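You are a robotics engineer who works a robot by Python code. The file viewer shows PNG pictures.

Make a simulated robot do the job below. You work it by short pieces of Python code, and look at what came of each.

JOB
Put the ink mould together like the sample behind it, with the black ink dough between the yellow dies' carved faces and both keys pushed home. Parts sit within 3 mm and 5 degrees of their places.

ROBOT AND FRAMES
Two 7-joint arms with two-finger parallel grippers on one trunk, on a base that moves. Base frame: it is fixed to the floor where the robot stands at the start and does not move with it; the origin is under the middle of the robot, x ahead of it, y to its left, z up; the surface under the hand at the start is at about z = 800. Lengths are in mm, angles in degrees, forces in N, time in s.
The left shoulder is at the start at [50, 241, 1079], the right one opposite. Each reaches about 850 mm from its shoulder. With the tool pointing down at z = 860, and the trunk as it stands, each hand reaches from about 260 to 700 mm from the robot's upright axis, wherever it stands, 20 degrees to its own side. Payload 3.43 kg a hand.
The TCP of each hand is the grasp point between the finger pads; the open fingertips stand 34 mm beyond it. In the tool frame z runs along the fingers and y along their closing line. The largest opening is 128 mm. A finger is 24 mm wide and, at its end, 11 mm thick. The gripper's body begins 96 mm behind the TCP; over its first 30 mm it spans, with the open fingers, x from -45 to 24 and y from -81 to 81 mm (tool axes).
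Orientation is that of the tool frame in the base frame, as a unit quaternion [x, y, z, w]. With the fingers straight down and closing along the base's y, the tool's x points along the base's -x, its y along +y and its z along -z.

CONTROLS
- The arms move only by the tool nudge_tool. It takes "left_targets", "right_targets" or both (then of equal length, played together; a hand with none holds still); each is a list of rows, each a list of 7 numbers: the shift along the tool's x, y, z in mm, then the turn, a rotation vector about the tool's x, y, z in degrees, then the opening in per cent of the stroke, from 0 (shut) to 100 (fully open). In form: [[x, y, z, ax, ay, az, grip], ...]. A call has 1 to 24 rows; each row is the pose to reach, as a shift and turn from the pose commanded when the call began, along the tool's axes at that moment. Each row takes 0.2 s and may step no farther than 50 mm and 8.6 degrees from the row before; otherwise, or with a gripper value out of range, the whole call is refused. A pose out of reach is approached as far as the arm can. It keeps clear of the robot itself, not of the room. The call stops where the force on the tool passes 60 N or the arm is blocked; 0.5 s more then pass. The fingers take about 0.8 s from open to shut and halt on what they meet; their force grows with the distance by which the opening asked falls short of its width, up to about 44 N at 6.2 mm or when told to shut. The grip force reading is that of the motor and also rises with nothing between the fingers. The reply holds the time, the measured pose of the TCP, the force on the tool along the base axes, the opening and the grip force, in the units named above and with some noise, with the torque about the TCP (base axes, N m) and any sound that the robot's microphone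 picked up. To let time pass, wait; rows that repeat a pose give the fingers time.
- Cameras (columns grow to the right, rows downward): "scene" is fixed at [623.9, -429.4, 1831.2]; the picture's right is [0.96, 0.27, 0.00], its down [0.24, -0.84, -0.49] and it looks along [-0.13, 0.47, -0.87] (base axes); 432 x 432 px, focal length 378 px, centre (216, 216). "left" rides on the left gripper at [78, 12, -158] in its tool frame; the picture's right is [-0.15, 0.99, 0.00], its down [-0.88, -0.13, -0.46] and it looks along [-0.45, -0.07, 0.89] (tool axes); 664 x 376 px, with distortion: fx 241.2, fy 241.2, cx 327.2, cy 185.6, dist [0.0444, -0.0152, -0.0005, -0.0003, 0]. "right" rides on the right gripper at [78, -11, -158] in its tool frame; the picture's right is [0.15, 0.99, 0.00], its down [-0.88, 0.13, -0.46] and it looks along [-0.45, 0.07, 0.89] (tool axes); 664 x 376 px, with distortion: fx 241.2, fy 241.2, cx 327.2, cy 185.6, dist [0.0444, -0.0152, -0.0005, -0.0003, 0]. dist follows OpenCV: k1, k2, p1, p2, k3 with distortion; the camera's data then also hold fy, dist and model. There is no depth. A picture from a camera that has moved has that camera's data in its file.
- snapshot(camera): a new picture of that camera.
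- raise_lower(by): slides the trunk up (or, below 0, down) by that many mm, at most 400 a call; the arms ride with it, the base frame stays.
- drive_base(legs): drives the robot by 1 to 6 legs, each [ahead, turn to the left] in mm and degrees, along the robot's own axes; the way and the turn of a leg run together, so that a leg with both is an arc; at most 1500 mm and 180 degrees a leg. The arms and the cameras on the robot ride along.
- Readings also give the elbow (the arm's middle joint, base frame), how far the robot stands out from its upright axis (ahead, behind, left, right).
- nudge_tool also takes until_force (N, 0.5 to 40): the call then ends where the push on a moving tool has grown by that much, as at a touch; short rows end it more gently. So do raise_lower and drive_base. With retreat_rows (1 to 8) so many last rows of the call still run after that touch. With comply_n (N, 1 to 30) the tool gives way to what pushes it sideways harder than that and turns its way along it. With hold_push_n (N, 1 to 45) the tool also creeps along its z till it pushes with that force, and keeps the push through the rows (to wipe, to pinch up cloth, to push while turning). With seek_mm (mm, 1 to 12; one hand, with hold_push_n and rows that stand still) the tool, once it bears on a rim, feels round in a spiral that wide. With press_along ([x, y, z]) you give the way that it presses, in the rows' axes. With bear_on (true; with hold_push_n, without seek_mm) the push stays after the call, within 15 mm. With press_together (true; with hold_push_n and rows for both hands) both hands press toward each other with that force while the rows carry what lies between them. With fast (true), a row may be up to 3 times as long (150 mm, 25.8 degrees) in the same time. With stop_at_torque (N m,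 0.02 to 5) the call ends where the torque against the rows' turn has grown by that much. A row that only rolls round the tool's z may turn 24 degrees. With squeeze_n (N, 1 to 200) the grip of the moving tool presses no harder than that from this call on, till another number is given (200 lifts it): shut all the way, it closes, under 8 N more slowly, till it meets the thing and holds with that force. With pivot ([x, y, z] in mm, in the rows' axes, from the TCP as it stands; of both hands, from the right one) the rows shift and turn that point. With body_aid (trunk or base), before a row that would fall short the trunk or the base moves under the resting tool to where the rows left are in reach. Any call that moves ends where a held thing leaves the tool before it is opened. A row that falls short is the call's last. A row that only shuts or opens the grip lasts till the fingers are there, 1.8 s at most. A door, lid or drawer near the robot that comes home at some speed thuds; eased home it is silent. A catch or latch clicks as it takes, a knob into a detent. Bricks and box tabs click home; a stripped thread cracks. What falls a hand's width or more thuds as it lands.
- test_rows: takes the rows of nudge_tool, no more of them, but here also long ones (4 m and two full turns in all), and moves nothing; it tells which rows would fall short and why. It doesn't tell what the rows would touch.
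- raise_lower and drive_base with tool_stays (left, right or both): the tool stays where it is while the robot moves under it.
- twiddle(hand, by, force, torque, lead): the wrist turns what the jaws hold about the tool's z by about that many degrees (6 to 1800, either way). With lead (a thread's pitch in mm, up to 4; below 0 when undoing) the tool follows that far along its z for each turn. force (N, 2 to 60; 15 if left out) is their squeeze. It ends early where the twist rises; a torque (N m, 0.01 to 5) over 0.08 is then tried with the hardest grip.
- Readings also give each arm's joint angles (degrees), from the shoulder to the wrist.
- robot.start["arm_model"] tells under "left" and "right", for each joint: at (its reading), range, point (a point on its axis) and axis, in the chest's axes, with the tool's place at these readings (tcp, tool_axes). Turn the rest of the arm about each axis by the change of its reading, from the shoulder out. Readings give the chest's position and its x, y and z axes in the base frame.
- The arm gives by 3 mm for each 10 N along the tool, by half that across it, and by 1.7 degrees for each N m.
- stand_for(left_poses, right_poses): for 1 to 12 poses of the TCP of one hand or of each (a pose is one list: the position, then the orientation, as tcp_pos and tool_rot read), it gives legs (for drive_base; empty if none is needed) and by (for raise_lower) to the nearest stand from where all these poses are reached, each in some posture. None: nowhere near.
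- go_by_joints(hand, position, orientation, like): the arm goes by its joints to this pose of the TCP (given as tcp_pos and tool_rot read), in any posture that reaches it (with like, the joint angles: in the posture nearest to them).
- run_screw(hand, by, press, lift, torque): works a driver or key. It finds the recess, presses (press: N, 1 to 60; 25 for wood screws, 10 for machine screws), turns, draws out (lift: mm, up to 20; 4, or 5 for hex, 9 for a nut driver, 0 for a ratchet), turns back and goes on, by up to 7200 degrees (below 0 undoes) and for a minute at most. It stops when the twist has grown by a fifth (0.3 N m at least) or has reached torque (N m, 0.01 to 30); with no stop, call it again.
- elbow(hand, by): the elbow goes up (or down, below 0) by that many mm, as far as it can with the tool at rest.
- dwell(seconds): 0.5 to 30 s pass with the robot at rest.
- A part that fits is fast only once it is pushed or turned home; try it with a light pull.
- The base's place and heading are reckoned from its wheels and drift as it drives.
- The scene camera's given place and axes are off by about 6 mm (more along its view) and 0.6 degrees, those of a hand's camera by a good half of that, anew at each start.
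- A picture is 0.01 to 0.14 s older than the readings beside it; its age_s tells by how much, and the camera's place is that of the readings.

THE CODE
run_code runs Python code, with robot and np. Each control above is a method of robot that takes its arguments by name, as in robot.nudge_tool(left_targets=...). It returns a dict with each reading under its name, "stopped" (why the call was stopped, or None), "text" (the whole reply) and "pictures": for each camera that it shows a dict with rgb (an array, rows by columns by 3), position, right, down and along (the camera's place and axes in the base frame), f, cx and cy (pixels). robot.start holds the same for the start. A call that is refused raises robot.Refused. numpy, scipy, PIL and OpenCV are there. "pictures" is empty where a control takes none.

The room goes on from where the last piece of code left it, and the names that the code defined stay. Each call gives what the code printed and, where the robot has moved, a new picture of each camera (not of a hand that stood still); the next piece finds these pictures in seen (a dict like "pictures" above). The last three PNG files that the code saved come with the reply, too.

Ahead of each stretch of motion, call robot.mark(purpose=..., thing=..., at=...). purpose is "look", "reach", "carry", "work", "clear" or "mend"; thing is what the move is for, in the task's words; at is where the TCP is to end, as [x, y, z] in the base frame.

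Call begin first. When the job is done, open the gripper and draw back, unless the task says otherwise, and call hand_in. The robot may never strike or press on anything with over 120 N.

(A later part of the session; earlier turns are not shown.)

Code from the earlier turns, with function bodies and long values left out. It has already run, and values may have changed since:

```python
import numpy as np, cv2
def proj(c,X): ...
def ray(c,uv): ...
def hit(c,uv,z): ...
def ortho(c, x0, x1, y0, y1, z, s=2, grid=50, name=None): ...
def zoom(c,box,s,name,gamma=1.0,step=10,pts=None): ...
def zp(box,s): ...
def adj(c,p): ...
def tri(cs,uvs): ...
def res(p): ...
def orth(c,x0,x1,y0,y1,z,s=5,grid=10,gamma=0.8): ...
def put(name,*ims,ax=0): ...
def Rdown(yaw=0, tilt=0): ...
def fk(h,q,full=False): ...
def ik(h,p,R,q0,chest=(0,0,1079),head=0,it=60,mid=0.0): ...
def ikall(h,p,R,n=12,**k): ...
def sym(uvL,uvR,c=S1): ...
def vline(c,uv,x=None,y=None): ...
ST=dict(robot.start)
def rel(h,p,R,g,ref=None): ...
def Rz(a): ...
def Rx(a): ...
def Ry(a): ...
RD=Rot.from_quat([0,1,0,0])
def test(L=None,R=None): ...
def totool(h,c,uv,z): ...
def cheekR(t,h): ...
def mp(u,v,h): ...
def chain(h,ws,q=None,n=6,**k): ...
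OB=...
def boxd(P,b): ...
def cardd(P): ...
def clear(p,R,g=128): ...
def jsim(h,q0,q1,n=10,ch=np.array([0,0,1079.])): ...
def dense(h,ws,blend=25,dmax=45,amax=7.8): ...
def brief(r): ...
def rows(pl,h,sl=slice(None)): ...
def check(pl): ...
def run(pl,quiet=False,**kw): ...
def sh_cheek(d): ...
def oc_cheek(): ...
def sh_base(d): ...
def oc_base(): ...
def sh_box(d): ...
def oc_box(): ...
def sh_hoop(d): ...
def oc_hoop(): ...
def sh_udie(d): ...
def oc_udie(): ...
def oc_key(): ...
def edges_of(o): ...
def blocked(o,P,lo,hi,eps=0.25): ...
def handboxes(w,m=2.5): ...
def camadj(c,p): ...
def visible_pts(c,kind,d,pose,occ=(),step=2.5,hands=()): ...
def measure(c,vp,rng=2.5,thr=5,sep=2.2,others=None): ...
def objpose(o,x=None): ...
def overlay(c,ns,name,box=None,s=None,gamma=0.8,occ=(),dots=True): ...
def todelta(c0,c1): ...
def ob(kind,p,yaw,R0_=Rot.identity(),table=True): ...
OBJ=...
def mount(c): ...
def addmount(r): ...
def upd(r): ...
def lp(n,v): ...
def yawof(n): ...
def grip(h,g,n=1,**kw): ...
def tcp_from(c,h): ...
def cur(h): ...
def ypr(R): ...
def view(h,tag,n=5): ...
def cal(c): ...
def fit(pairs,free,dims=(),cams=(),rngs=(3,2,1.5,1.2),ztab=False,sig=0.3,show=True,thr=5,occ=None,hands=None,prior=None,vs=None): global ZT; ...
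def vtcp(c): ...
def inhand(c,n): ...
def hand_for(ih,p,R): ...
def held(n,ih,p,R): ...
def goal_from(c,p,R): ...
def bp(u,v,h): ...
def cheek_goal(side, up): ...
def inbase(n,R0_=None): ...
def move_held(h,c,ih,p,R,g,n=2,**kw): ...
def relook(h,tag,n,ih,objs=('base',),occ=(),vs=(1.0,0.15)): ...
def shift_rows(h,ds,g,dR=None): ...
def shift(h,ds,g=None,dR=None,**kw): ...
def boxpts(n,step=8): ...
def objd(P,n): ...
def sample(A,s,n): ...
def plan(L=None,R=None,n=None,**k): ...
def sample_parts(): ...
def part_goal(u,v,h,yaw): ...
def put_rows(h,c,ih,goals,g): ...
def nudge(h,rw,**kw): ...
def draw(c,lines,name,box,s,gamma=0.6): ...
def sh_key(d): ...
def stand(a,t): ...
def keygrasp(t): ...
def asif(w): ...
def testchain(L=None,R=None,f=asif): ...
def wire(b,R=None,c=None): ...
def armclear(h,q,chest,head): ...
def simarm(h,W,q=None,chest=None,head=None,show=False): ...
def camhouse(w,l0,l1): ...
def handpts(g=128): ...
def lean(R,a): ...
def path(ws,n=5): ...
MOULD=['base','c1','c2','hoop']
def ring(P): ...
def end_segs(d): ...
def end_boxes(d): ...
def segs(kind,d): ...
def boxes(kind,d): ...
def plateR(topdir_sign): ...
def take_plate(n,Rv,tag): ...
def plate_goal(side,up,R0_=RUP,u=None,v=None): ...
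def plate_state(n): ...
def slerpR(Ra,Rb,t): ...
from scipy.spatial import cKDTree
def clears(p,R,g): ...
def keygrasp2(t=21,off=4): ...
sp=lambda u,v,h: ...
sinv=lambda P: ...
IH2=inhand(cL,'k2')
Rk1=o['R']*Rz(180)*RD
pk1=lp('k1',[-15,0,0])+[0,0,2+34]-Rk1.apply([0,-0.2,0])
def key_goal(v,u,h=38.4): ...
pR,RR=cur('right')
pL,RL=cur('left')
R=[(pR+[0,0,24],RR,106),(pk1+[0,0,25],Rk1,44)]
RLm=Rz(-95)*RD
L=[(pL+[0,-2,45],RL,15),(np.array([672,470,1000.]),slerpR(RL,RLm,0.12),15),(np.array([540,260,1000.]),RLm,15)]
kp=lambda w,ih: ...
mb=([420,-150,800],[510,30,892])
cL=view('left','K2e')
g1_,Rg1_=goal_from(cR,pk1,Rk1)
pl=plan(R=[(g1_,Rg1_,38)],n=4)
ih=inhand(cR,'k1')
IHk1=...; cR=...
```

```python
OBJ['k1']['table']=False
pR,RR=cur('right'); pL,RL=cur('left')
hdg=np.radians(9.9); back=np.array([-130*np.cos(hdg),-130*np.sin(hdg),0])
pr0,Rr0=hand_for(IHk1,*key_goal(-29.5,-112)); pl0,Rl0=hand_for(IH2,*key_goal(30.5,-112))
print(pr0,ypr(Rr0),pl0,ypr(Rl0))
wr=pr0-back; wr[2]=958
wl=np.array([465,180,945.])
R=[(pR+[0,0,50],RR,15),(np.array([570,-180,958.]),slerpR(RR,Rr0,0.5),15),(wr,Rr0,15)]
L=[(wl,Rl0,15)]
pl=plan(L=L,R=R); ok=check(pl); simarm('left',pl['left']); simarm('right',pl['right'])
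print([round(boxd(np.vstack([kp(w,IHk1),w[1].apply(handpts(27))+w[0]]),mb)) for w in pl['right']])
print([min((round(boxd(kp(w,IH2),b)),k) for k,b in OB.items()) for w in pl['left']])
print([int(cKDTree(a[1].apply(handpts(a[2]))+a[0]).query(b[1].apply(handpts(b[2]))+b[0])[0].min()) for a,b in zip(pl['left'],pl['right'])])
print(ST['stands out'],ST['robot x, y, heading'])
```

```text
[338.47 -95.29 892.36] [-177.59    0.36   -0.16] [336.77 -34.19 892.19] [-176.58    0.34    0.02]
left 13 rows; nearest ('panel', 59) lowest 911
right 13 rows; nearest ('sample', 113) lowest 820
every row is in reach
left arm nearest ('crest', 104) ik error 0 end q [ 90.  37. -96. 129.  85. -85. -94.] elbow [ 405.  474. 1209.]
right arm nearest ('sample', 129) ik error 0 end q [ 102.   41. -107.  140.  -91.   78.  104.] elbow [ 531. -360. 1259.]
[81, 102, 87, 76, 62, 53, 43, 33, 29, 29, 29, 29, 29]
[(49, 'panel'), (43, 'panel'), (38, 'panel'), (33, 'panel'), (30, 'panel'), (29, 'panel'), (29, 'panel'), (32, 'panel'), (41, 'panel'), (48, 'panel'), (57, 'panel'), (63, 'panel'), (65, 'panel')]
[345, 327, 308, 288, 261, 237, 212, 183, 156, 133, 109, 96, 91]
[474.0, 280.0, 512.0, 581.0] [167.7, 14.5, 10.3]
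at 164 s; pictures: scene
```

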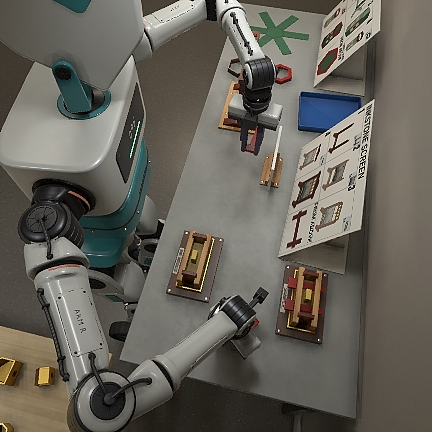

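```python
robot.mark(purpose='carry',thing='both keys to the front of the mould',at=[float(v) for v in pr0])
r=run(pl)
if not r['stopped']:
    r=upd(robot.drive_base(legs=[[-130,0]])); brief(r); print(ST['robot x, y, heading'],ST['chest position'])
    cR=relook('right','K1l','k1',IHk1,objs=MOULD,occ=['e1','e2','udie'],vs=(4,0.5))
    overlay(cR,MOULD+['k1'],'b.png',box=(200,0,420,200),s=5,gamma=0.7,occ=['e1','e2','udie','k1'])
```

```text
t 166.5 stopped: None
  left [466.3, 179.3, 944.0] ypr [-176.68    0.23    0.12] F [0.5, 0.0, -0.5] M [-0.06, 0.02, -0.02] w 26.6 gf 44.1 q [ 89.  37. -96. 128.  85. -85. -94.]
  right [467.3, -70.9, 957.7] ypr [-177.14    0.46   -0.22] F [0.3, 0.3, -0.3] M [-0.03, 0.05, -0.04] w 26.6 gf 43.8 q [ 102.   41. -107.  139.  -91.   77.  104.]
  ["left joints allow a turn about the tool's z of: [70.0, -270.0]", "right joints allow a turn about the tool's z of: [60.0, -270.0]", 'chest position: [169.6, 15.3, 1211.9]']
t 168.1 stopped: None
  left [339.9, 157.6, 944.2] ypr [-176.56    0.23    0.12] F [-0.2, -0.4, 0.3] M [0.02, -0.01, 0.0] w 26.6 gf 43.8 q [ 89.  37. -96. 128.  85. -85. -95.]
  right [341.0, -93.6, 957.6] ypr [-177.48    0.35   -0.11] F [-0.8, 0.2, -0.4] M [0.0, -0.02, -0.01] w 26.6 gf 43.9 q [ 102.   41. -107.  139.  -91.   77.  104.]
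  ['chest position: [40.5, -7.0, 1212.1]']
[39.9, -7.3, 9.7] [40.5, -7.0, 1212.1]
K1l/base:89,0.18 K1l/c1:76,0.25 K1l/hoop:17,0.28
  K1l tcp shift [ 2.98 -0.5   2.  ] turn [0.25 1.06 0.02]
-> k1 in base [-109.73  -28.3   105.08] [0.16 1.07 0.2 ]
at 168 s; pictures: scene, right, left, b.png
```

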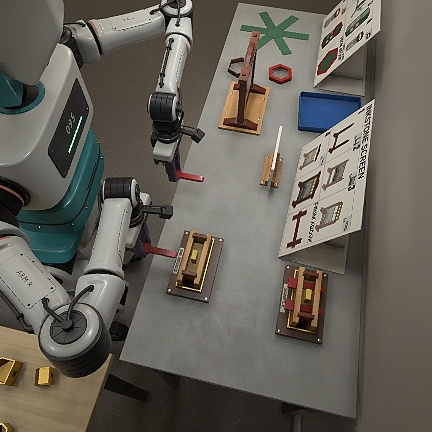

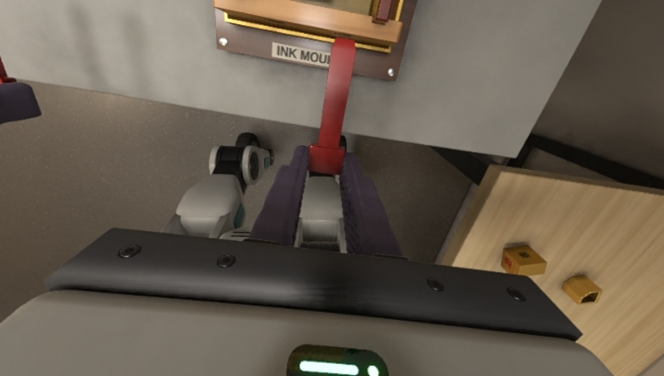

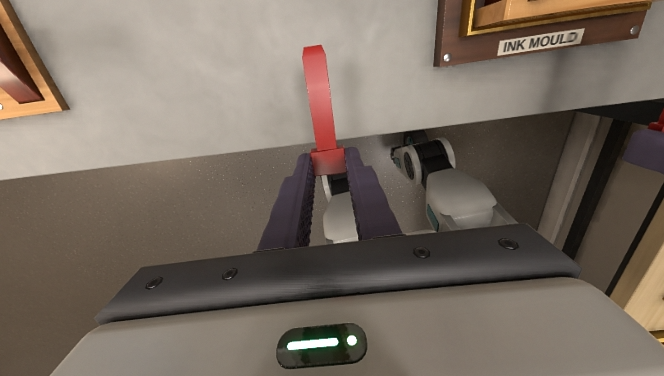

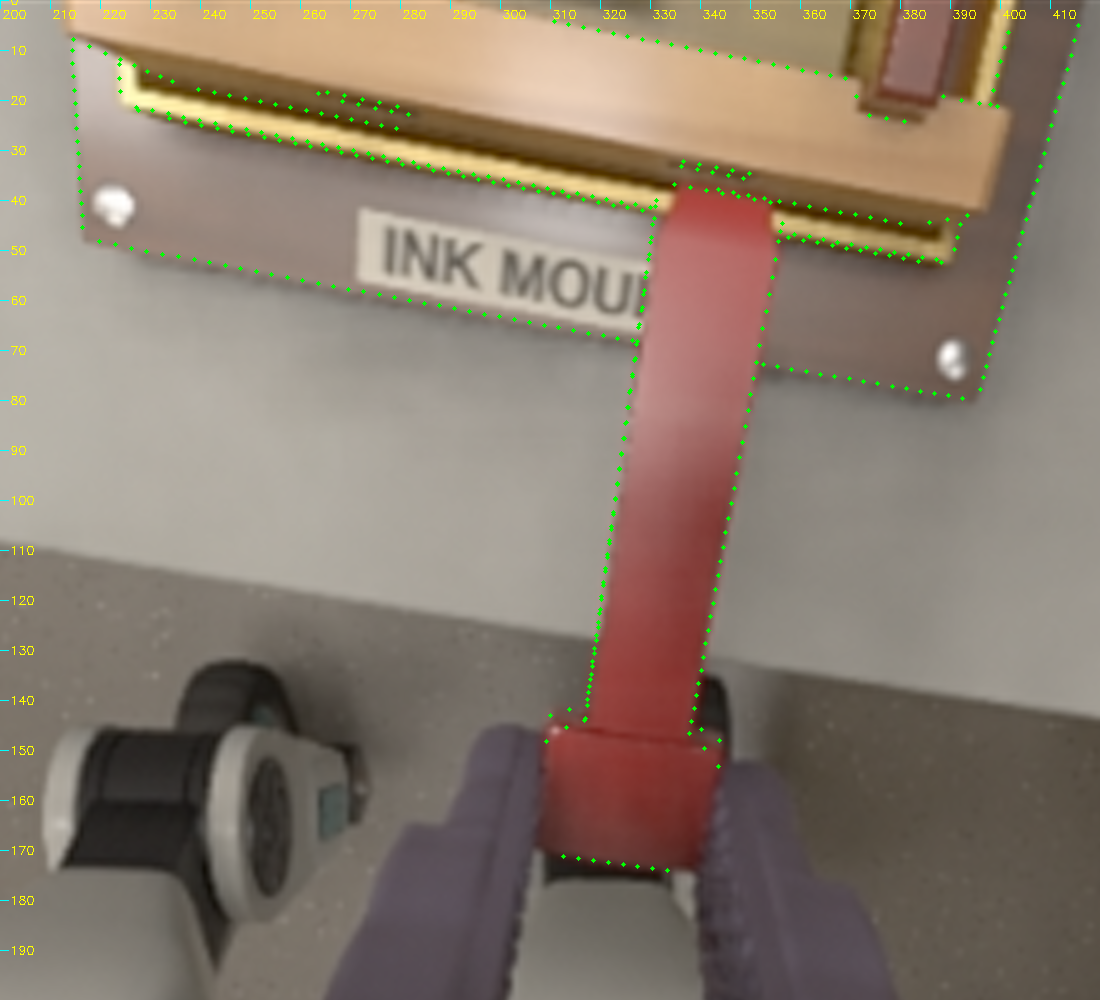

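```python
cR=relook('right','K1m','k1',IHk1,objs=MOULD,occ=['e1','e2','udie'],vs=(2,0.12))
ph_,Rh_=hand_for(IHk1,*key_goal(-29.5,-110)); g_,Rg_=goal_from(cR,ph_,Rh_); print(g_,ypr(Rg_))
pl=plan(R=[(g_,Rg_,15)],L=[(np.array([362,122,925.]),Rl0,15)],n=6)
if check(pl):
    robot.mark(purpose='carry',thing='first key in front of the right hole',at=[float(v) for v in g_])
    r=run(pl)
    cR=relook('right','K1n','k1',IHk1,objs=MOULD,occ=['e1','e2','udie'],vs=(2,0.15))
    overlay(cR,MOULD+['k1'],'b.png',box=(270,0,420,110),s=7,gamma=0.7,occ=['e1','e2','udie','k1'])
    cL=view('left','K1nL'); _=fit([(cL,MOULD)],{},vs=(2,0.3),rngs=(4,2.5,1.5,1.2),occ=['e1','e2','udie','k1'])
    overlay(cL,MOULD+['k1'],'a.png',box=(440,0,664,140),s=5,gamma=0.7,occ=['e1','e2','udie','k1'])
```

```text
K1m/base:87,0.17 K1m/c1:75,0.17 K1m/hoop:16,0.32
  K1m tcp shift [2.37 0.01 1.88] turn [0.05 0.71 0.08]
-> k1 in base [-110.1   -27.89  105.05] [ 0.22  0.73 -0.01]
[338.93 -95.28 890.48] [-177.67    1.07   -0.08]
left 6 rows; nearest ('panel', 219) lowest 891
right 6 rows; nearest ('sample', 334) lowest 856
every row is in reach
t 169.6 stopped: None
  left [361.1, 119.9, 922.3] ypr [-176.68    0.23    0.12] F [0.5, 0.2, -0.6] M [-0.01, 0.0, 0.02] w 26.6 gf 43.5 q [ 87.  28. -97. 121.  83. -84. -93.]
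  right [340.8, -95.3, 891.2] ypr [-177.48    1.04   -0.21] F [0.2, 1.1, 0.3] M [-0.02, 0.0, -0.01] w 26.6 gf 44.3 q [  93.   39. -114.  137. -106.   74.  107.]
  ["left joints allow a turn about the tool's z of: [80.0, -270.0]", "right joints allow a turn about the tool's z of: [70.0, -290.0]", 'chest position: [40.4, -7.1, 1212.1]']
K1n/base:139,0.13 K1n/c1:47,0.17 K1n/hoop:47,0.31
  K1n tcp shift [-0.38 -0.28  0.77] turn [-0.2   0.66  0.09]
-> k1 in base [-110.17  -29.14   38.38] [ 0.16 -0.2  -0.07]
K1nL/base:159,0.08 K1nL/c1:83,0.16 K1nL/hoop:128,0.17
  K1nL tcp shift [ 0.87  0.4  -0.86] turn [-0.29  0.47  0.13]
at 170 s; pictures: scene, right, left, b.png, a.png
```

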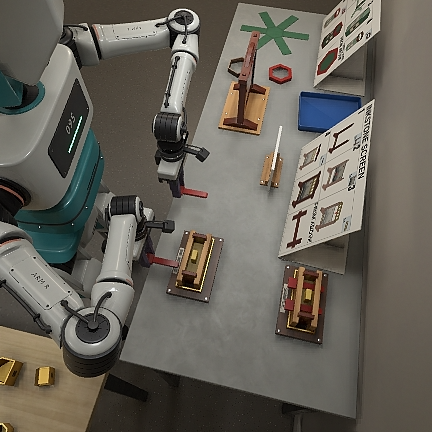

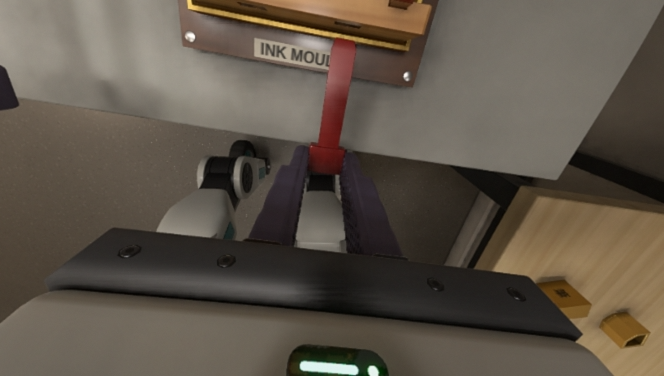

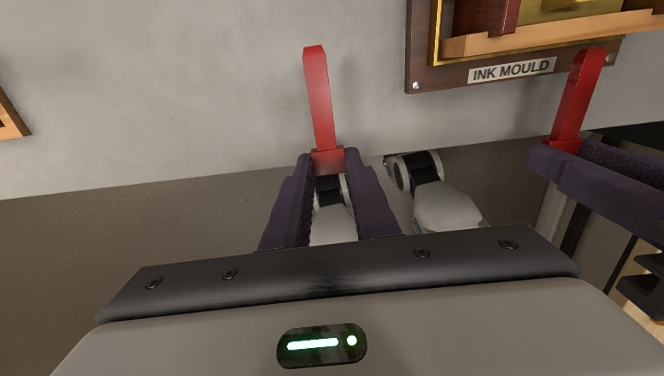

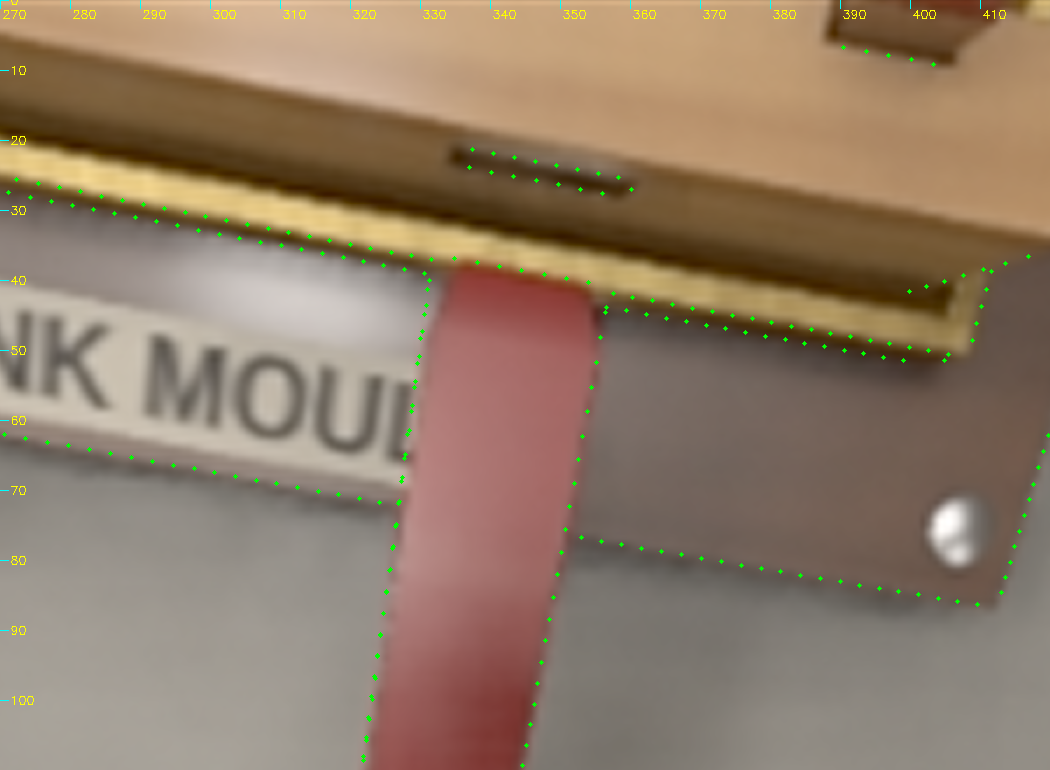

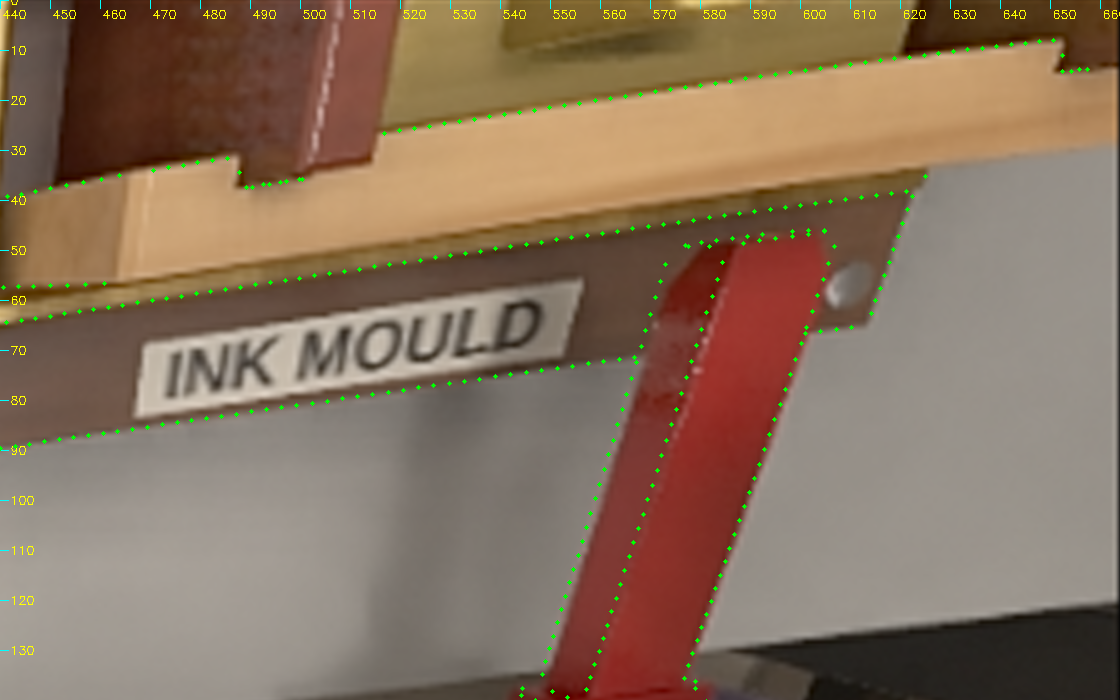

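```python
us=[-106,-102,-98,-93,-88,-83,-78,-73,-68,-63,-59,-55,-51,-46,-41,-37,-33,-30,-28]
goals=[key_goal(-29.5,u,38.3) for u in us]
rw=put_rows('right',cR,IHk1,goals,15); print(np.round(rw[-1],2))
print(robot.test_rows(right_targets=rw)['text'])
robot.mark(purpose='work',thing='first key, pushed through the cheeks',at=[float(v) for v in hand_for(IHk1,*key_goal(-29.5,-30))[0]])
r=nudge('right',rw,until_force=10); print(r['text'][-300:])
cR=relook('right','K1o','k1',IHk1,objs=MOULD,occ=['e1','e2','udie'],vs=(2,0.15))
overlay(cR,MOULD+['k1'],'b.png',box=(240,20,420,200),s=6,gamma=0.7,occ=['e1','e2','udie','k1'])
```

```text
[82.29  0.64  0.83  0.07 -0.2   0.16 11.72]
every row is in reach
t 173.7 stopped: None
  left [360.7, 120.1, 922.5] ypr [-176.68    0.23    0.12] F [0.0, -0.9, -0.5] M [0.0, 0.0, 0.01] w 26.6 gf 44.1 q [ 87.  28. -97. 121.  83. -84. -93.]
  right [422.7, -91.8, 891.1] ypr [-177.94    0.69    0.01] F [-1.4, -1.1, 1.8] M [-0.03, 0.0, 0.01] w 26.6 gf 44.0 q [  95.   40. -113.  122.  -98.   71.   90.]
  ["right joints allow a turn about the tool's z of: [80.0, -260.0]", 'chest position: [40.0, -7.1, 1212.2]']
allow a turn about the tool's z of: [80.0, -260.0]
trunk travel left (down, up): [-384.0, 17.0]
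robot x, y, heading: [39.4, -7.5, 9.7]
stands out: [458.0, 280.0, 429.0, 494.0]
chest position: [40.0, -7.1, 1212.2]
chest axes: [[0.9851, 0.1723, 0.0003], [-0.1723, 0.9851, 0.0], [-0.0003, -0.0001, 1.0]]
K1o/base:180,0.20 K1o/c1:32,0.96 K1o/c2:87,0.08 K1o/hoop:96,0.20
  K1o tcp shift [-1.56  0.59 -1.52] turn [-0.43 -1.21  0.18]
-> k1 in base [-30.02 -29.59  36.88] [-0.12 -1.57 -0.69]
at 174 s; pictures: scene, right, b.png
```

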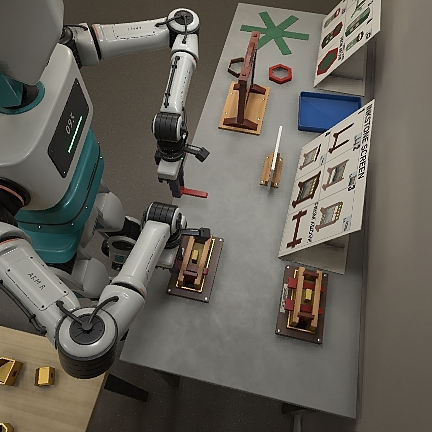

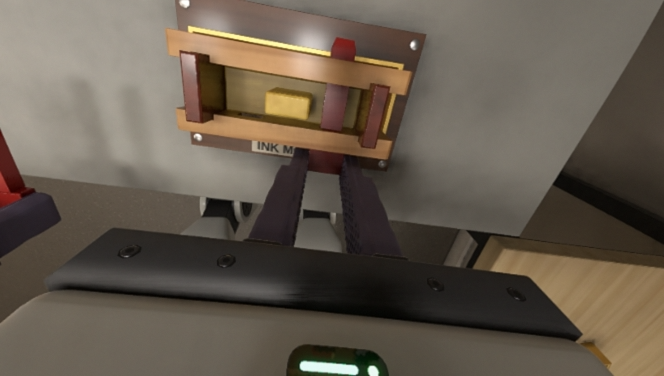

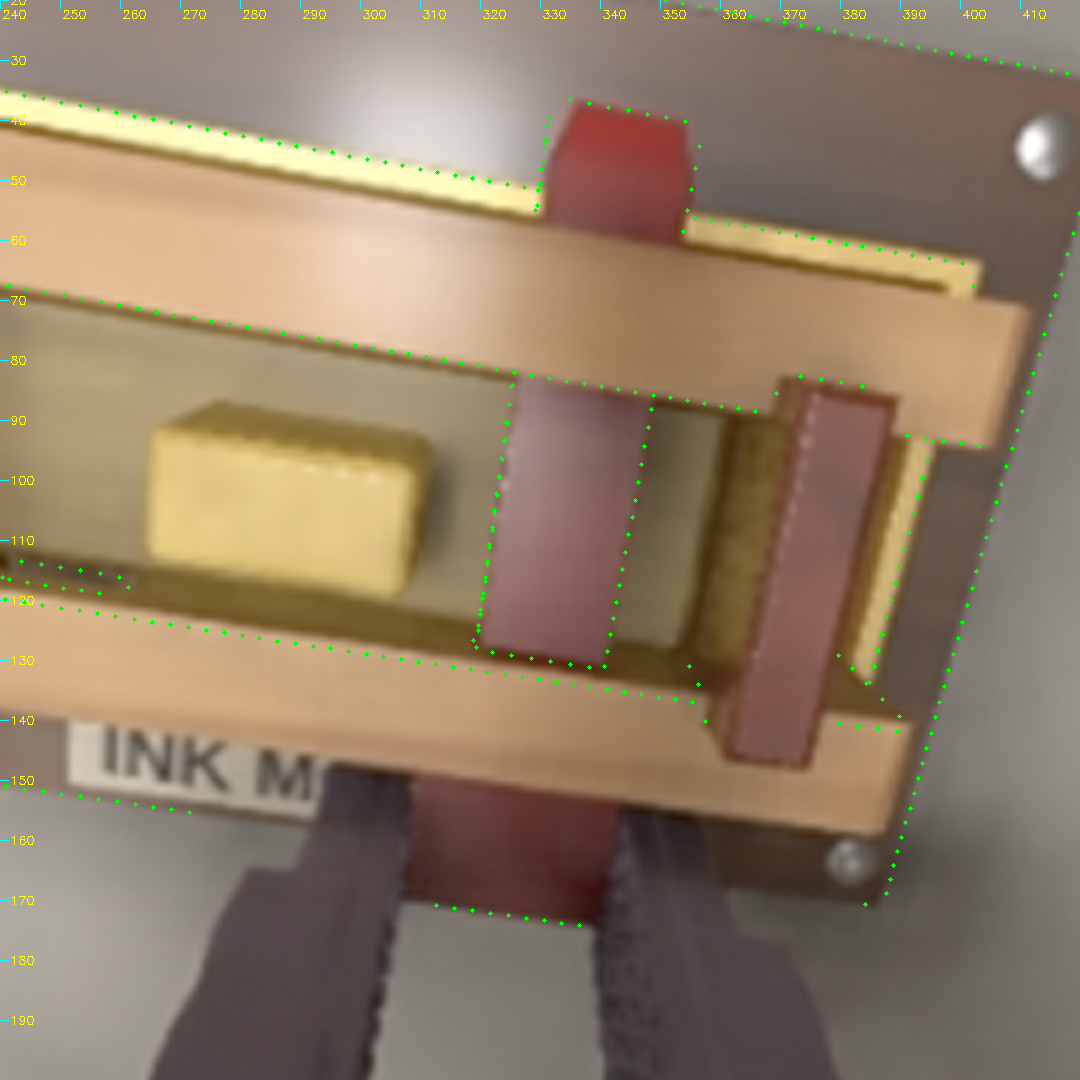

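```python
robot.mark(purpose='work',thing='first key, pressed home',at=[float(v) for v in cur('right')[0]+[2,0,0]])
r=shift('right',[[d,0,0] for d in (1,2,3,4,5,6,7)],until_force=20); print(r['text'][:900])
cR=relook('right','K1p','k1',IHk1,objs=['base','c2','hoop'],occ=['e1','e2','udie','c1'],vs=(2,0.15))
overlay(cR,MOULD+['k1'],'b.png',box=(240,20,420,200),s=6,gamma=0.7,occ=['e1','e2','udie','k1'])
```

```text
t 175.3 stopped: None
  left [360.1, 120.5, 923.8] ypr [-176.68    0.23    0.12] F [0.0, -0.2, -0.3] M [-0.01, 0.01, -0.01] w 26.6 gf 44.1 q [ 87.  28. -97. 121.  83. -84. -93.]
  right [424.5, -91.6, 891.5] ypr [-177.82    0.11    0.12] F [-7.3, -1.2, 3.2] M [-0.02, 0.28, 0.09] w 26.6 gf 44.5 q [  95.   40. -113.  121.  -97.   71.   89.]
  ["right joints allow a turn about the tool's z of: [80.0, -260.0]", 'chest position: [41.3, -7.5, 1212.7]']
time: 175.3
left_tcp_pos: [360.1, 120.5, 923.8]
left_tool_rot: [1.0, 0.029, 0.002, 0.001]
left_wrist_force: [0.0, -0.2, -0.3]
left_moment: [-0.01, 0.01, -0.01]
left_grip_width: 26.6
left_grip_force: 44.1
left_joint angles: [86.6, 28.2, -97.4, 120.7, 82.6, -83.7, -93.4]
left_elbow: [302.2, 413.7, 1193.7]
right_tcp_pos: [424.5, -91.6, 891.5]
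right_tool_rot: [1.0, 0.019, 0.001, 0.001]
right_wrist_force: [-7.3, -1.2, 3.2]
right_moment: [-0.02, 0.28, 0.09]
right_grip_width: 26.6
right_grip_force: 44.5
right_joint angles: [94.8, 40.1, -112.7, 120.6, -97.1, 71.3, 88.7]
right_elbow: [410.4, -376.5, 1226.2]
right joints allow a turn about the tool's z of: [80.0, -260.0]
trunk travel left (down, up): [-384.0, 17.0]
robot x, y, heading: [41.0, -5.9, 9.6]
stands out: [463.0, 280.0, 429.0, 494.0]
chest position: [41.3, -7.5, 1212.7]
chest axes: [[0.9851, 0.1723, 0.001], [-0.1723, 0.9851, -0.0002], [-
K1p/base:167,0.13 K1p/c2:16,0.40 K1p/hoop:88,0.49
  K1p tcp shift [-1.1  -0.8  -1.35] turn [-0.6  -0.93  0.18]
-> k1 in base [-27.57 -29.7   37.29] [ 0.17 -0.76 -0.75]
at 175 s; pictures: scene, b.png
```

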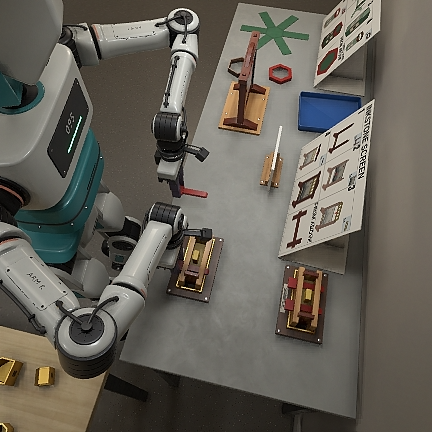

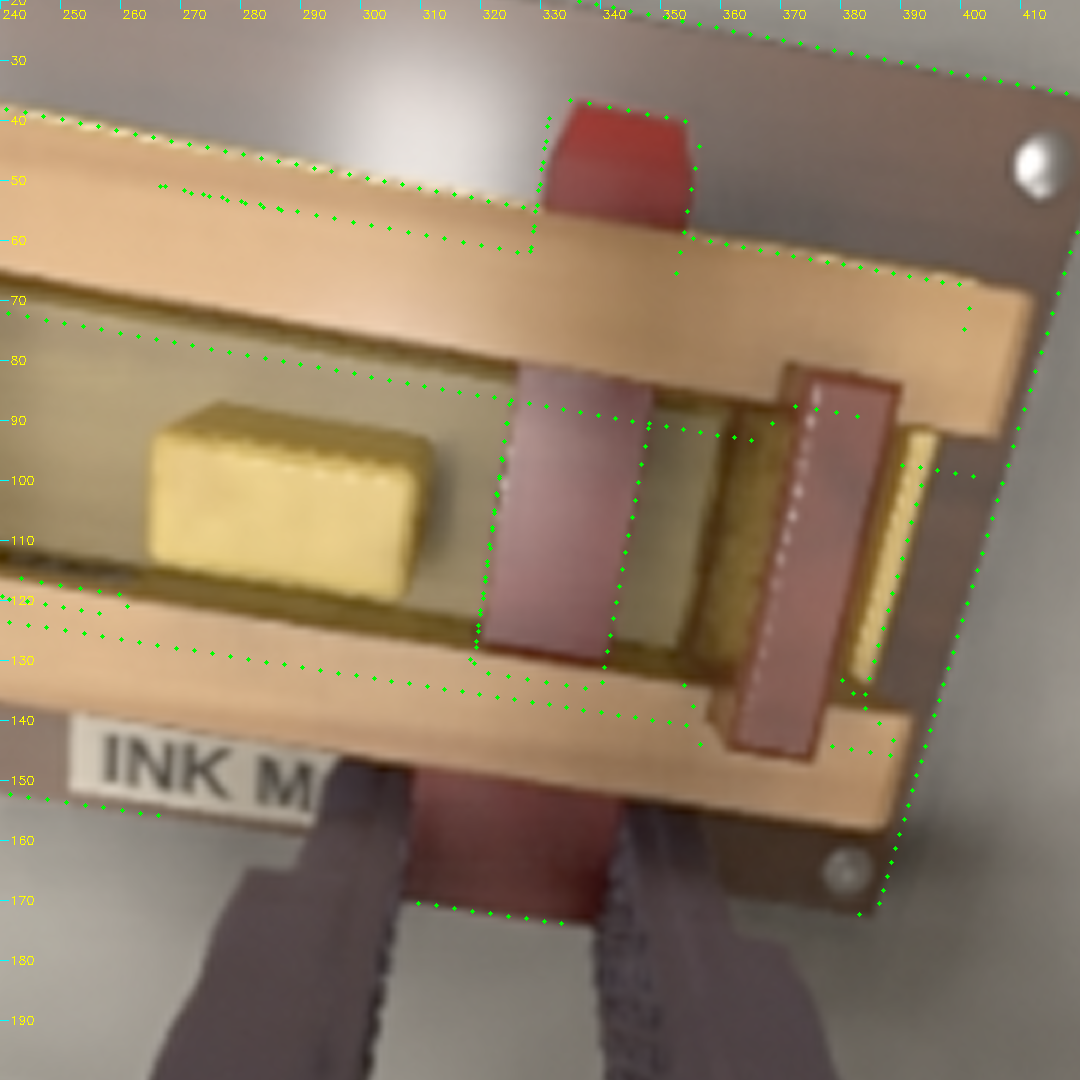

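```python
print(r['text'][900:])
print(np.round(shift_rows('right',[[7,0,0]],15,None),2), cur('right')[0])
cL=view('left','K1pL'); _=fit([(cL,['base','hoop'])],{},vs=(2,0.3),rngs=(4,2.5,1.5,1.2),occ=['e1','e2','udie','k1','c1','c2'])
overlay(cL,MOULD+['k1'],'a.png',box=(420,0,664,140),s=5,gamma=0.7,occ=['e1','e2','udie','k1'])
cS=view('scene','S11'); zoom(cS,(150,215,240,310),10,'b.png',gamma=0.7)
```

```text
0.001, 0.0, 1.0]]
[[ 7.    0.    0.03  0.    0.    0.   11.72]] [423.44 -90.8  892.4 ]
K1pL/base:115,0.26 K1pL/hoop:99,0.22
  K1pL tcp shift [ 1.03 -0.01 -5.12] turn [-0.73  1.64 -0.22]
at 175 s; pictures: a.png, b.png
```

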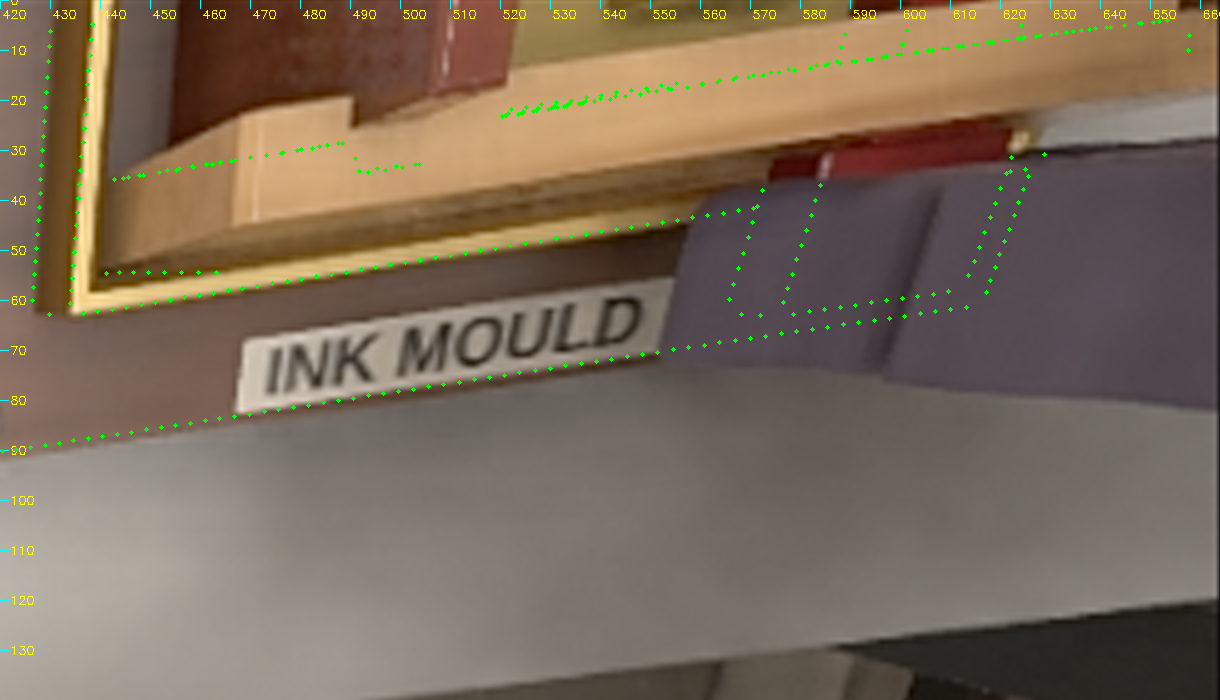

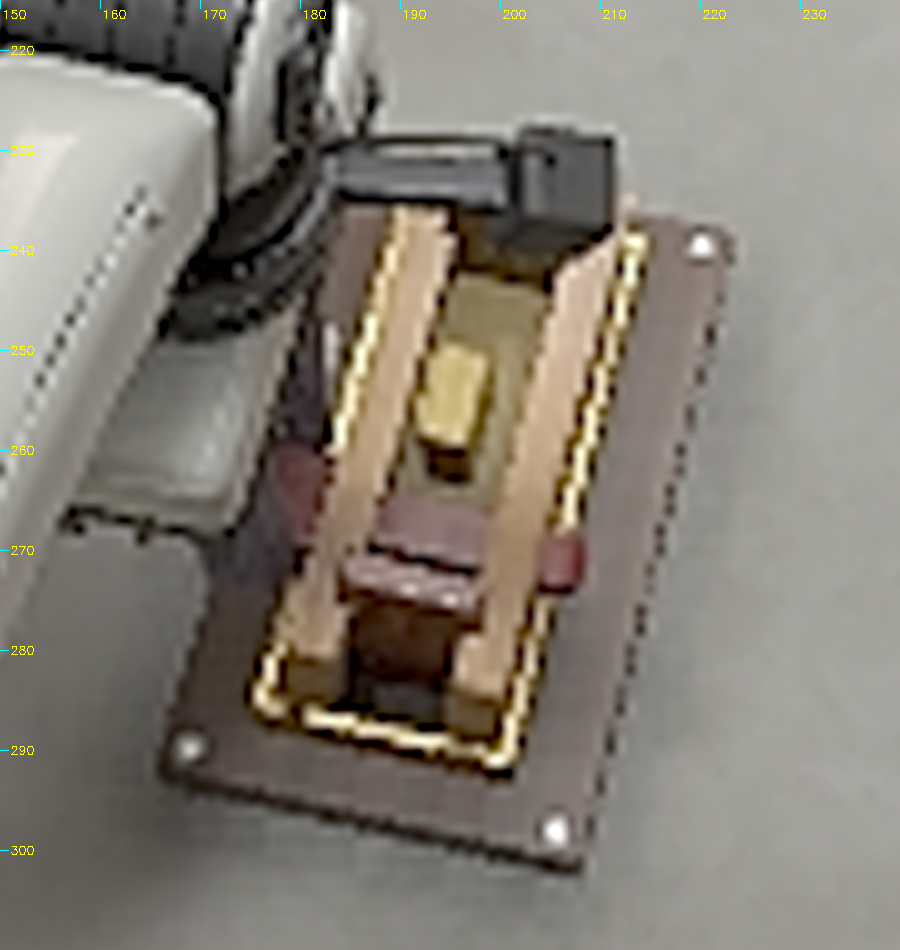

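```python
cL=view('left','K1qL'); cR=view('right','K1q')
_=fit([(cL,['base'])],{},vs=(1.5,0.1),rngs=(4,2.5,1.5,1.2),occ=['e1','e2','udie','k1','c1','c2','hoop'])
_=fit([(cR,['base'])],{},vs=(1.5,0.1),rngs=(4,2.5,1.5,1.2),occ=['e1','e2','udie','k1','c1','c2','hoop'])
held('k1',IHk1,*vtcp(cR)); print(inbase('k1'))
overlay(cL,MOULD+['k1','e1'],'a.png',box=(390,0,664,120),s=4,gamma=0.7,occ=['e1','e2','udie','k1'])
overlay(cR,MOULD+['k1','e1','e2','udie'],'b.png',box=(155,0,435,185),s=4,gamma=0.7,occ=['e1','e2','udie','k1'])
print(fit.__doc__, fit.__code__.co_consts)
```

```text
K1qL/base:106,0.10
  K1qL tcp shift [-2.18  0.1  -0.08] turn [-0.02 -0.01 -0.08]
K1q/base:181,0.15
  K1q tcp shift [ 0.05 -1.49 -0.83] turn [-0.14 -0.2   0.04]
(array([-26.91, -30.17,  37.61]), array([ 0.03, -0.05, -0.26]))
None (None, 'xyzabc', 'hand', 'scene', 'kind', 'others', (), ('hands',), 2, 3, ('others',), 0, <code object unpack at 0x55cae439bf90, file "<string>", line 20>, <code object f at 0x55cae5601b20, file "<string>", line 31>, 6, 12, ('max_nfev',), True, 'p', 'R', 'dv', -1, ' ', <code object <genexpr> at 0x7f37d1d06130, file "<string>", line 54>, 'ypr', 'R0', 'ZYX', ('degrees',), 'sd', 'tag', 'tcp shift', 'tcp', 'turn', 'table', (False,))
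at 175 s; pictures: a.png, b.png
```

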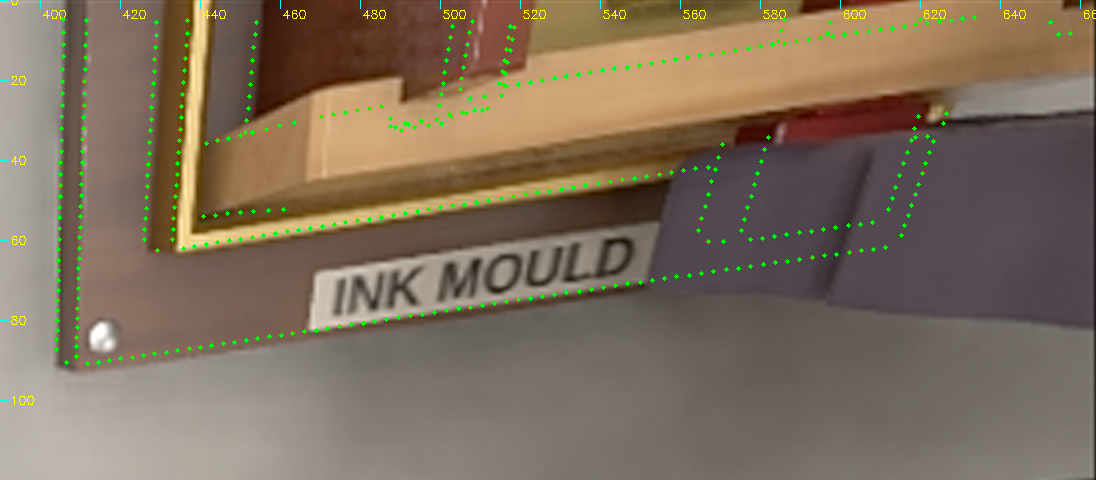

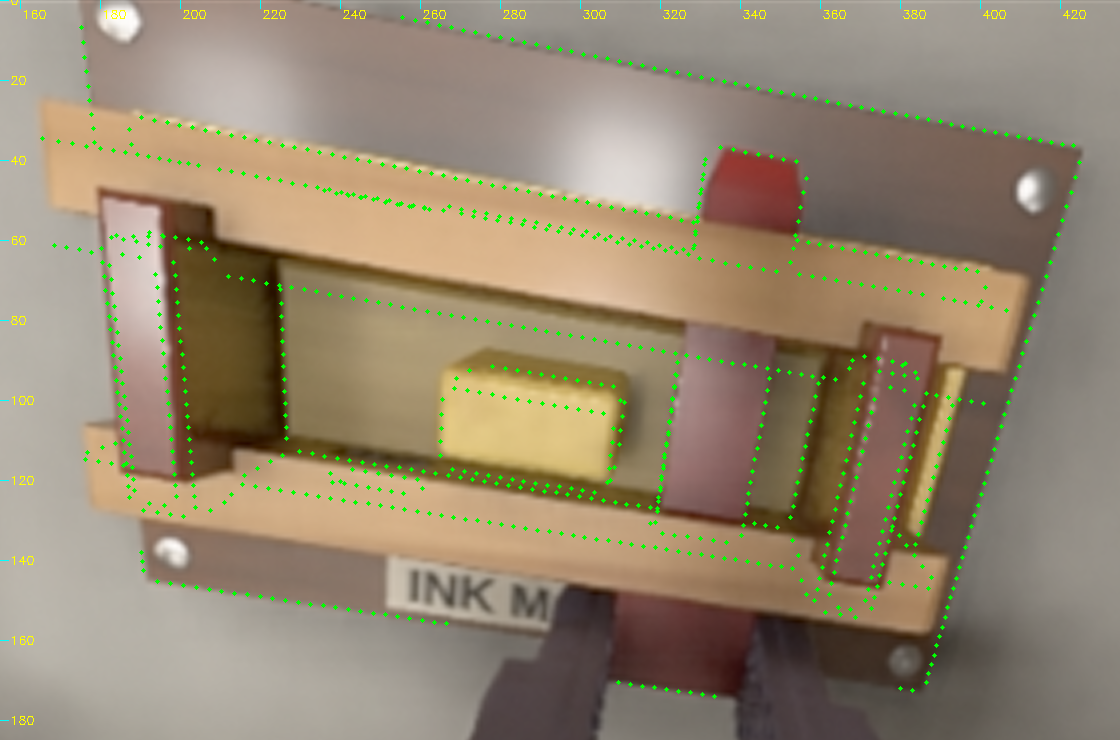

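```python
robot.mark(purpose='work',thing='first key, eased back till the cheeks stand upright',at=[float(v) for v in cur('right')[0]+[-3,0,0]])
r=shift('right',[[-2,0,0],[-4,0,0],[-5.5,0,0]])
def basefit(h,tag):
    c=view(h,tag); _=fit([(c,['base'])],{},vs=(1.5,0.1),rngs=(4,2.5,1.5,1.2),occ=['e1','e2','udie','k1','k2','c1','c2','hoop']); return c
cR=basefit('right','K1r'); held('k1',IHk1,*vtcp(cR)); print(inbase('k1'))
overlay(cR,MOULD+['k1','e1','e2','udie'],'b.png',box=(155,0,435,185),s=4,gamma=0.7,occ=['e1','e2','udie','k1'])
```

```text
t 176.1 stopped: None
  left [360.6, 120.5, 923.7] ypr [-176.68    0.23    0.12] F [-0.2, -1.6, -0.3] M [-0.04, 0.01, -0.01] w 26.6 gf 44.3 q [ 87.  28. -97. 121.  83. -84. -93.]
  right [423.4, -92.8, 892.1] ypr [-177.82    0.69    0.01] F [-1.7, -0.2, 2.2] M [-0.05, 0.06, 0.04] w 26.6 gf 44.0 q [  95.   40. -113.  121.  -98.   71.   90.]
  ["right joints allow a turn about the tool's z of: [80.0, -260.0]", 'chest position: [40.8, -7.2, 1212.9]']
K1r/base:170,0.12
  K1r tcp shift [ 0.74 -0.8   0.15] turn [-0.09 -0.15  0.03]
(array([-27.37, -30.13,  37.49]), array([-0.06, -0.47, -0.22]))
at 176 s; pictures: scene, b.png
```

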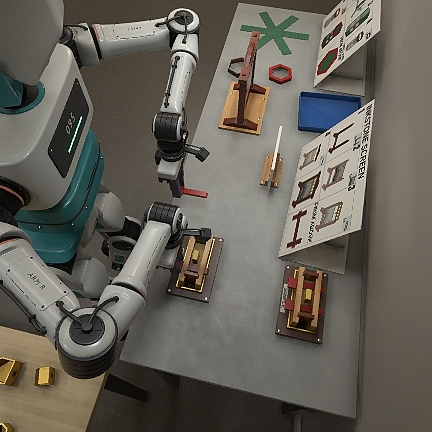

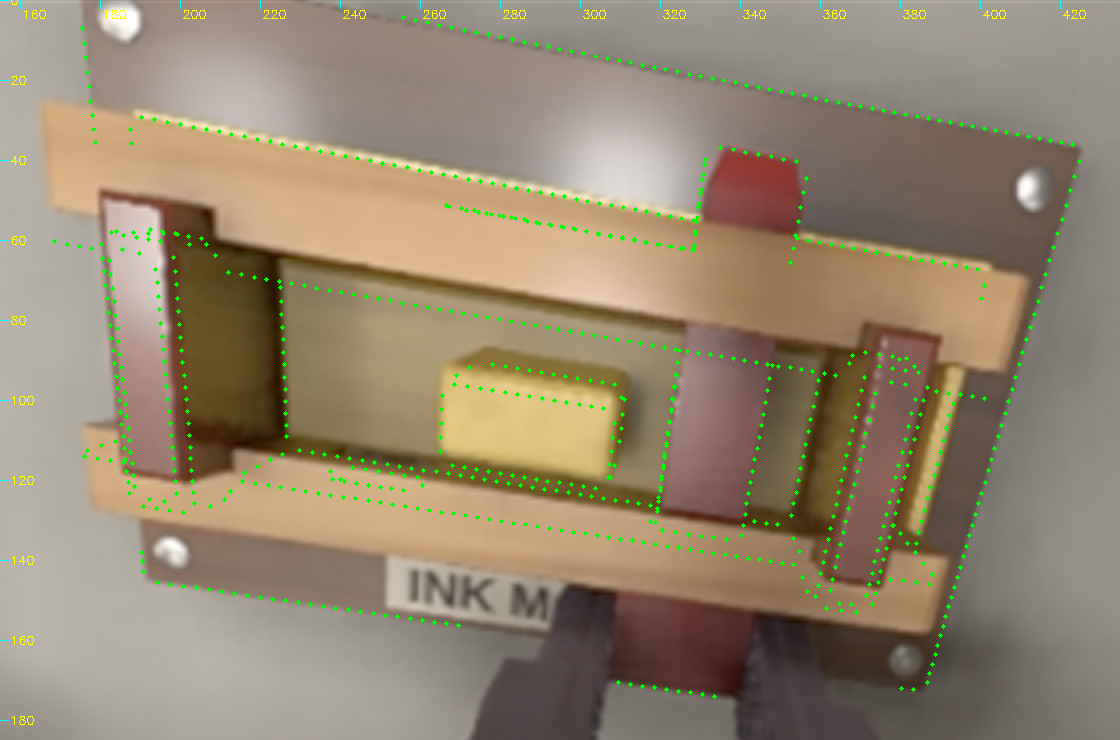

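```python
r=shift('right',[[-1.5,0.2,0.3],[-2.8,0.4,0.6],[-3.5,0.4,0.7]])
cR=basefit('right','K1s'); held('k1',IHk1,*vtcp(cR)); print(inbase('k1'))
overlay(cR,MOULD+['k1','e1','e2','udie'],'b.png',box=(155,0,435,185),s=4,gamma=0.7,occ=['e1','e2','udie','k1'])
```

```text
t 176.9 stopped: None
  left [361.0, 121.8, 922.2] ypr [-176.68    0.23    0.12] F [-0.7, -0.5, -0.9] M [0.0, -0.02, -0.01] w 26.6 gf 43.6 q [ 87.  28. -97. 121.  83. -84. -93.]
  right [421.3, -93.2, 890.5] ypr [-177.82    0.69   -0.1 ] F [0.1, 0.5, -1.6] M [-0.02, 0.12, 0.07] w 26.6 gf 43.9 q [  95.   40. -113.  122.  -98.   71.   90.]
  ["right joints allow a turn about the tool's z of: [80.0, -260.0]", 'chest position: [41.1, -7.2, 1212.9]']
K1s/base:166,0.14
  K1s tcp shift [-0.27  0.63  0.46] turn [-0.07 -0.04  0.05]
(array([-30.22, -30.29,  37.6 ]), array([-0.16, -0.41, -0.12]))
at 177 s; pictures: scene, b.png
```

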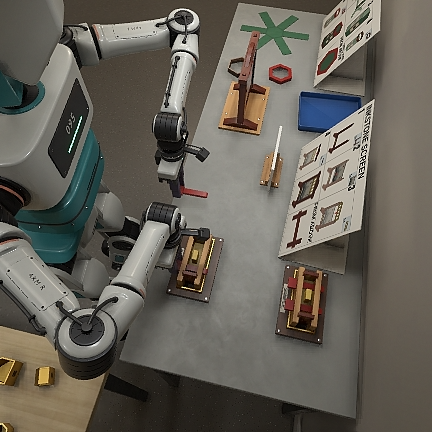

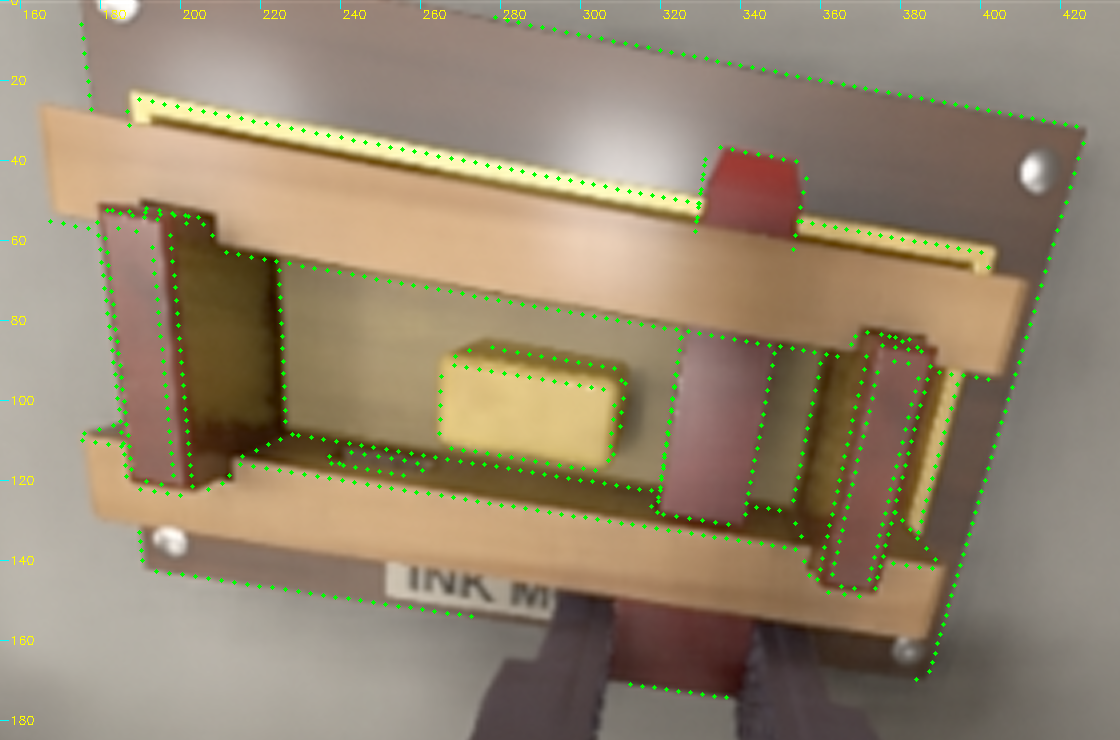

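```python
cL=basefit('left','K1sL')
overlay(cL,MOULD+['k1','e1'],'a.png',box=(400,0,664,110),s=4,gamma=0.7,occ=['e1','e2','udie','k1'])
zoom(cL,(550,5,650,70),10,'b.png',gamma=0.6)
print(OBJ['base']['R'].inv().apply(cL['p']-OBJ['base']['p']) if 'p' in cL else cL.keys())
```

```text
K1sL/base:106,0.10
  K1sL tcp shift [-0.83 -0.02 -0.18] turn [-0.02 -0.02 -0.13]
dict_keys(['position', 'right', 'down', 'along', 'f', 'cx', 'cy', 'fy', 'dist', 'model', 'age_s', 'rgb', 'f32', 'hand', 'tag', 'w', 'tcp', 'R', 'others', 'dv'])
at 177 s; pictures: a.png, b.png
```

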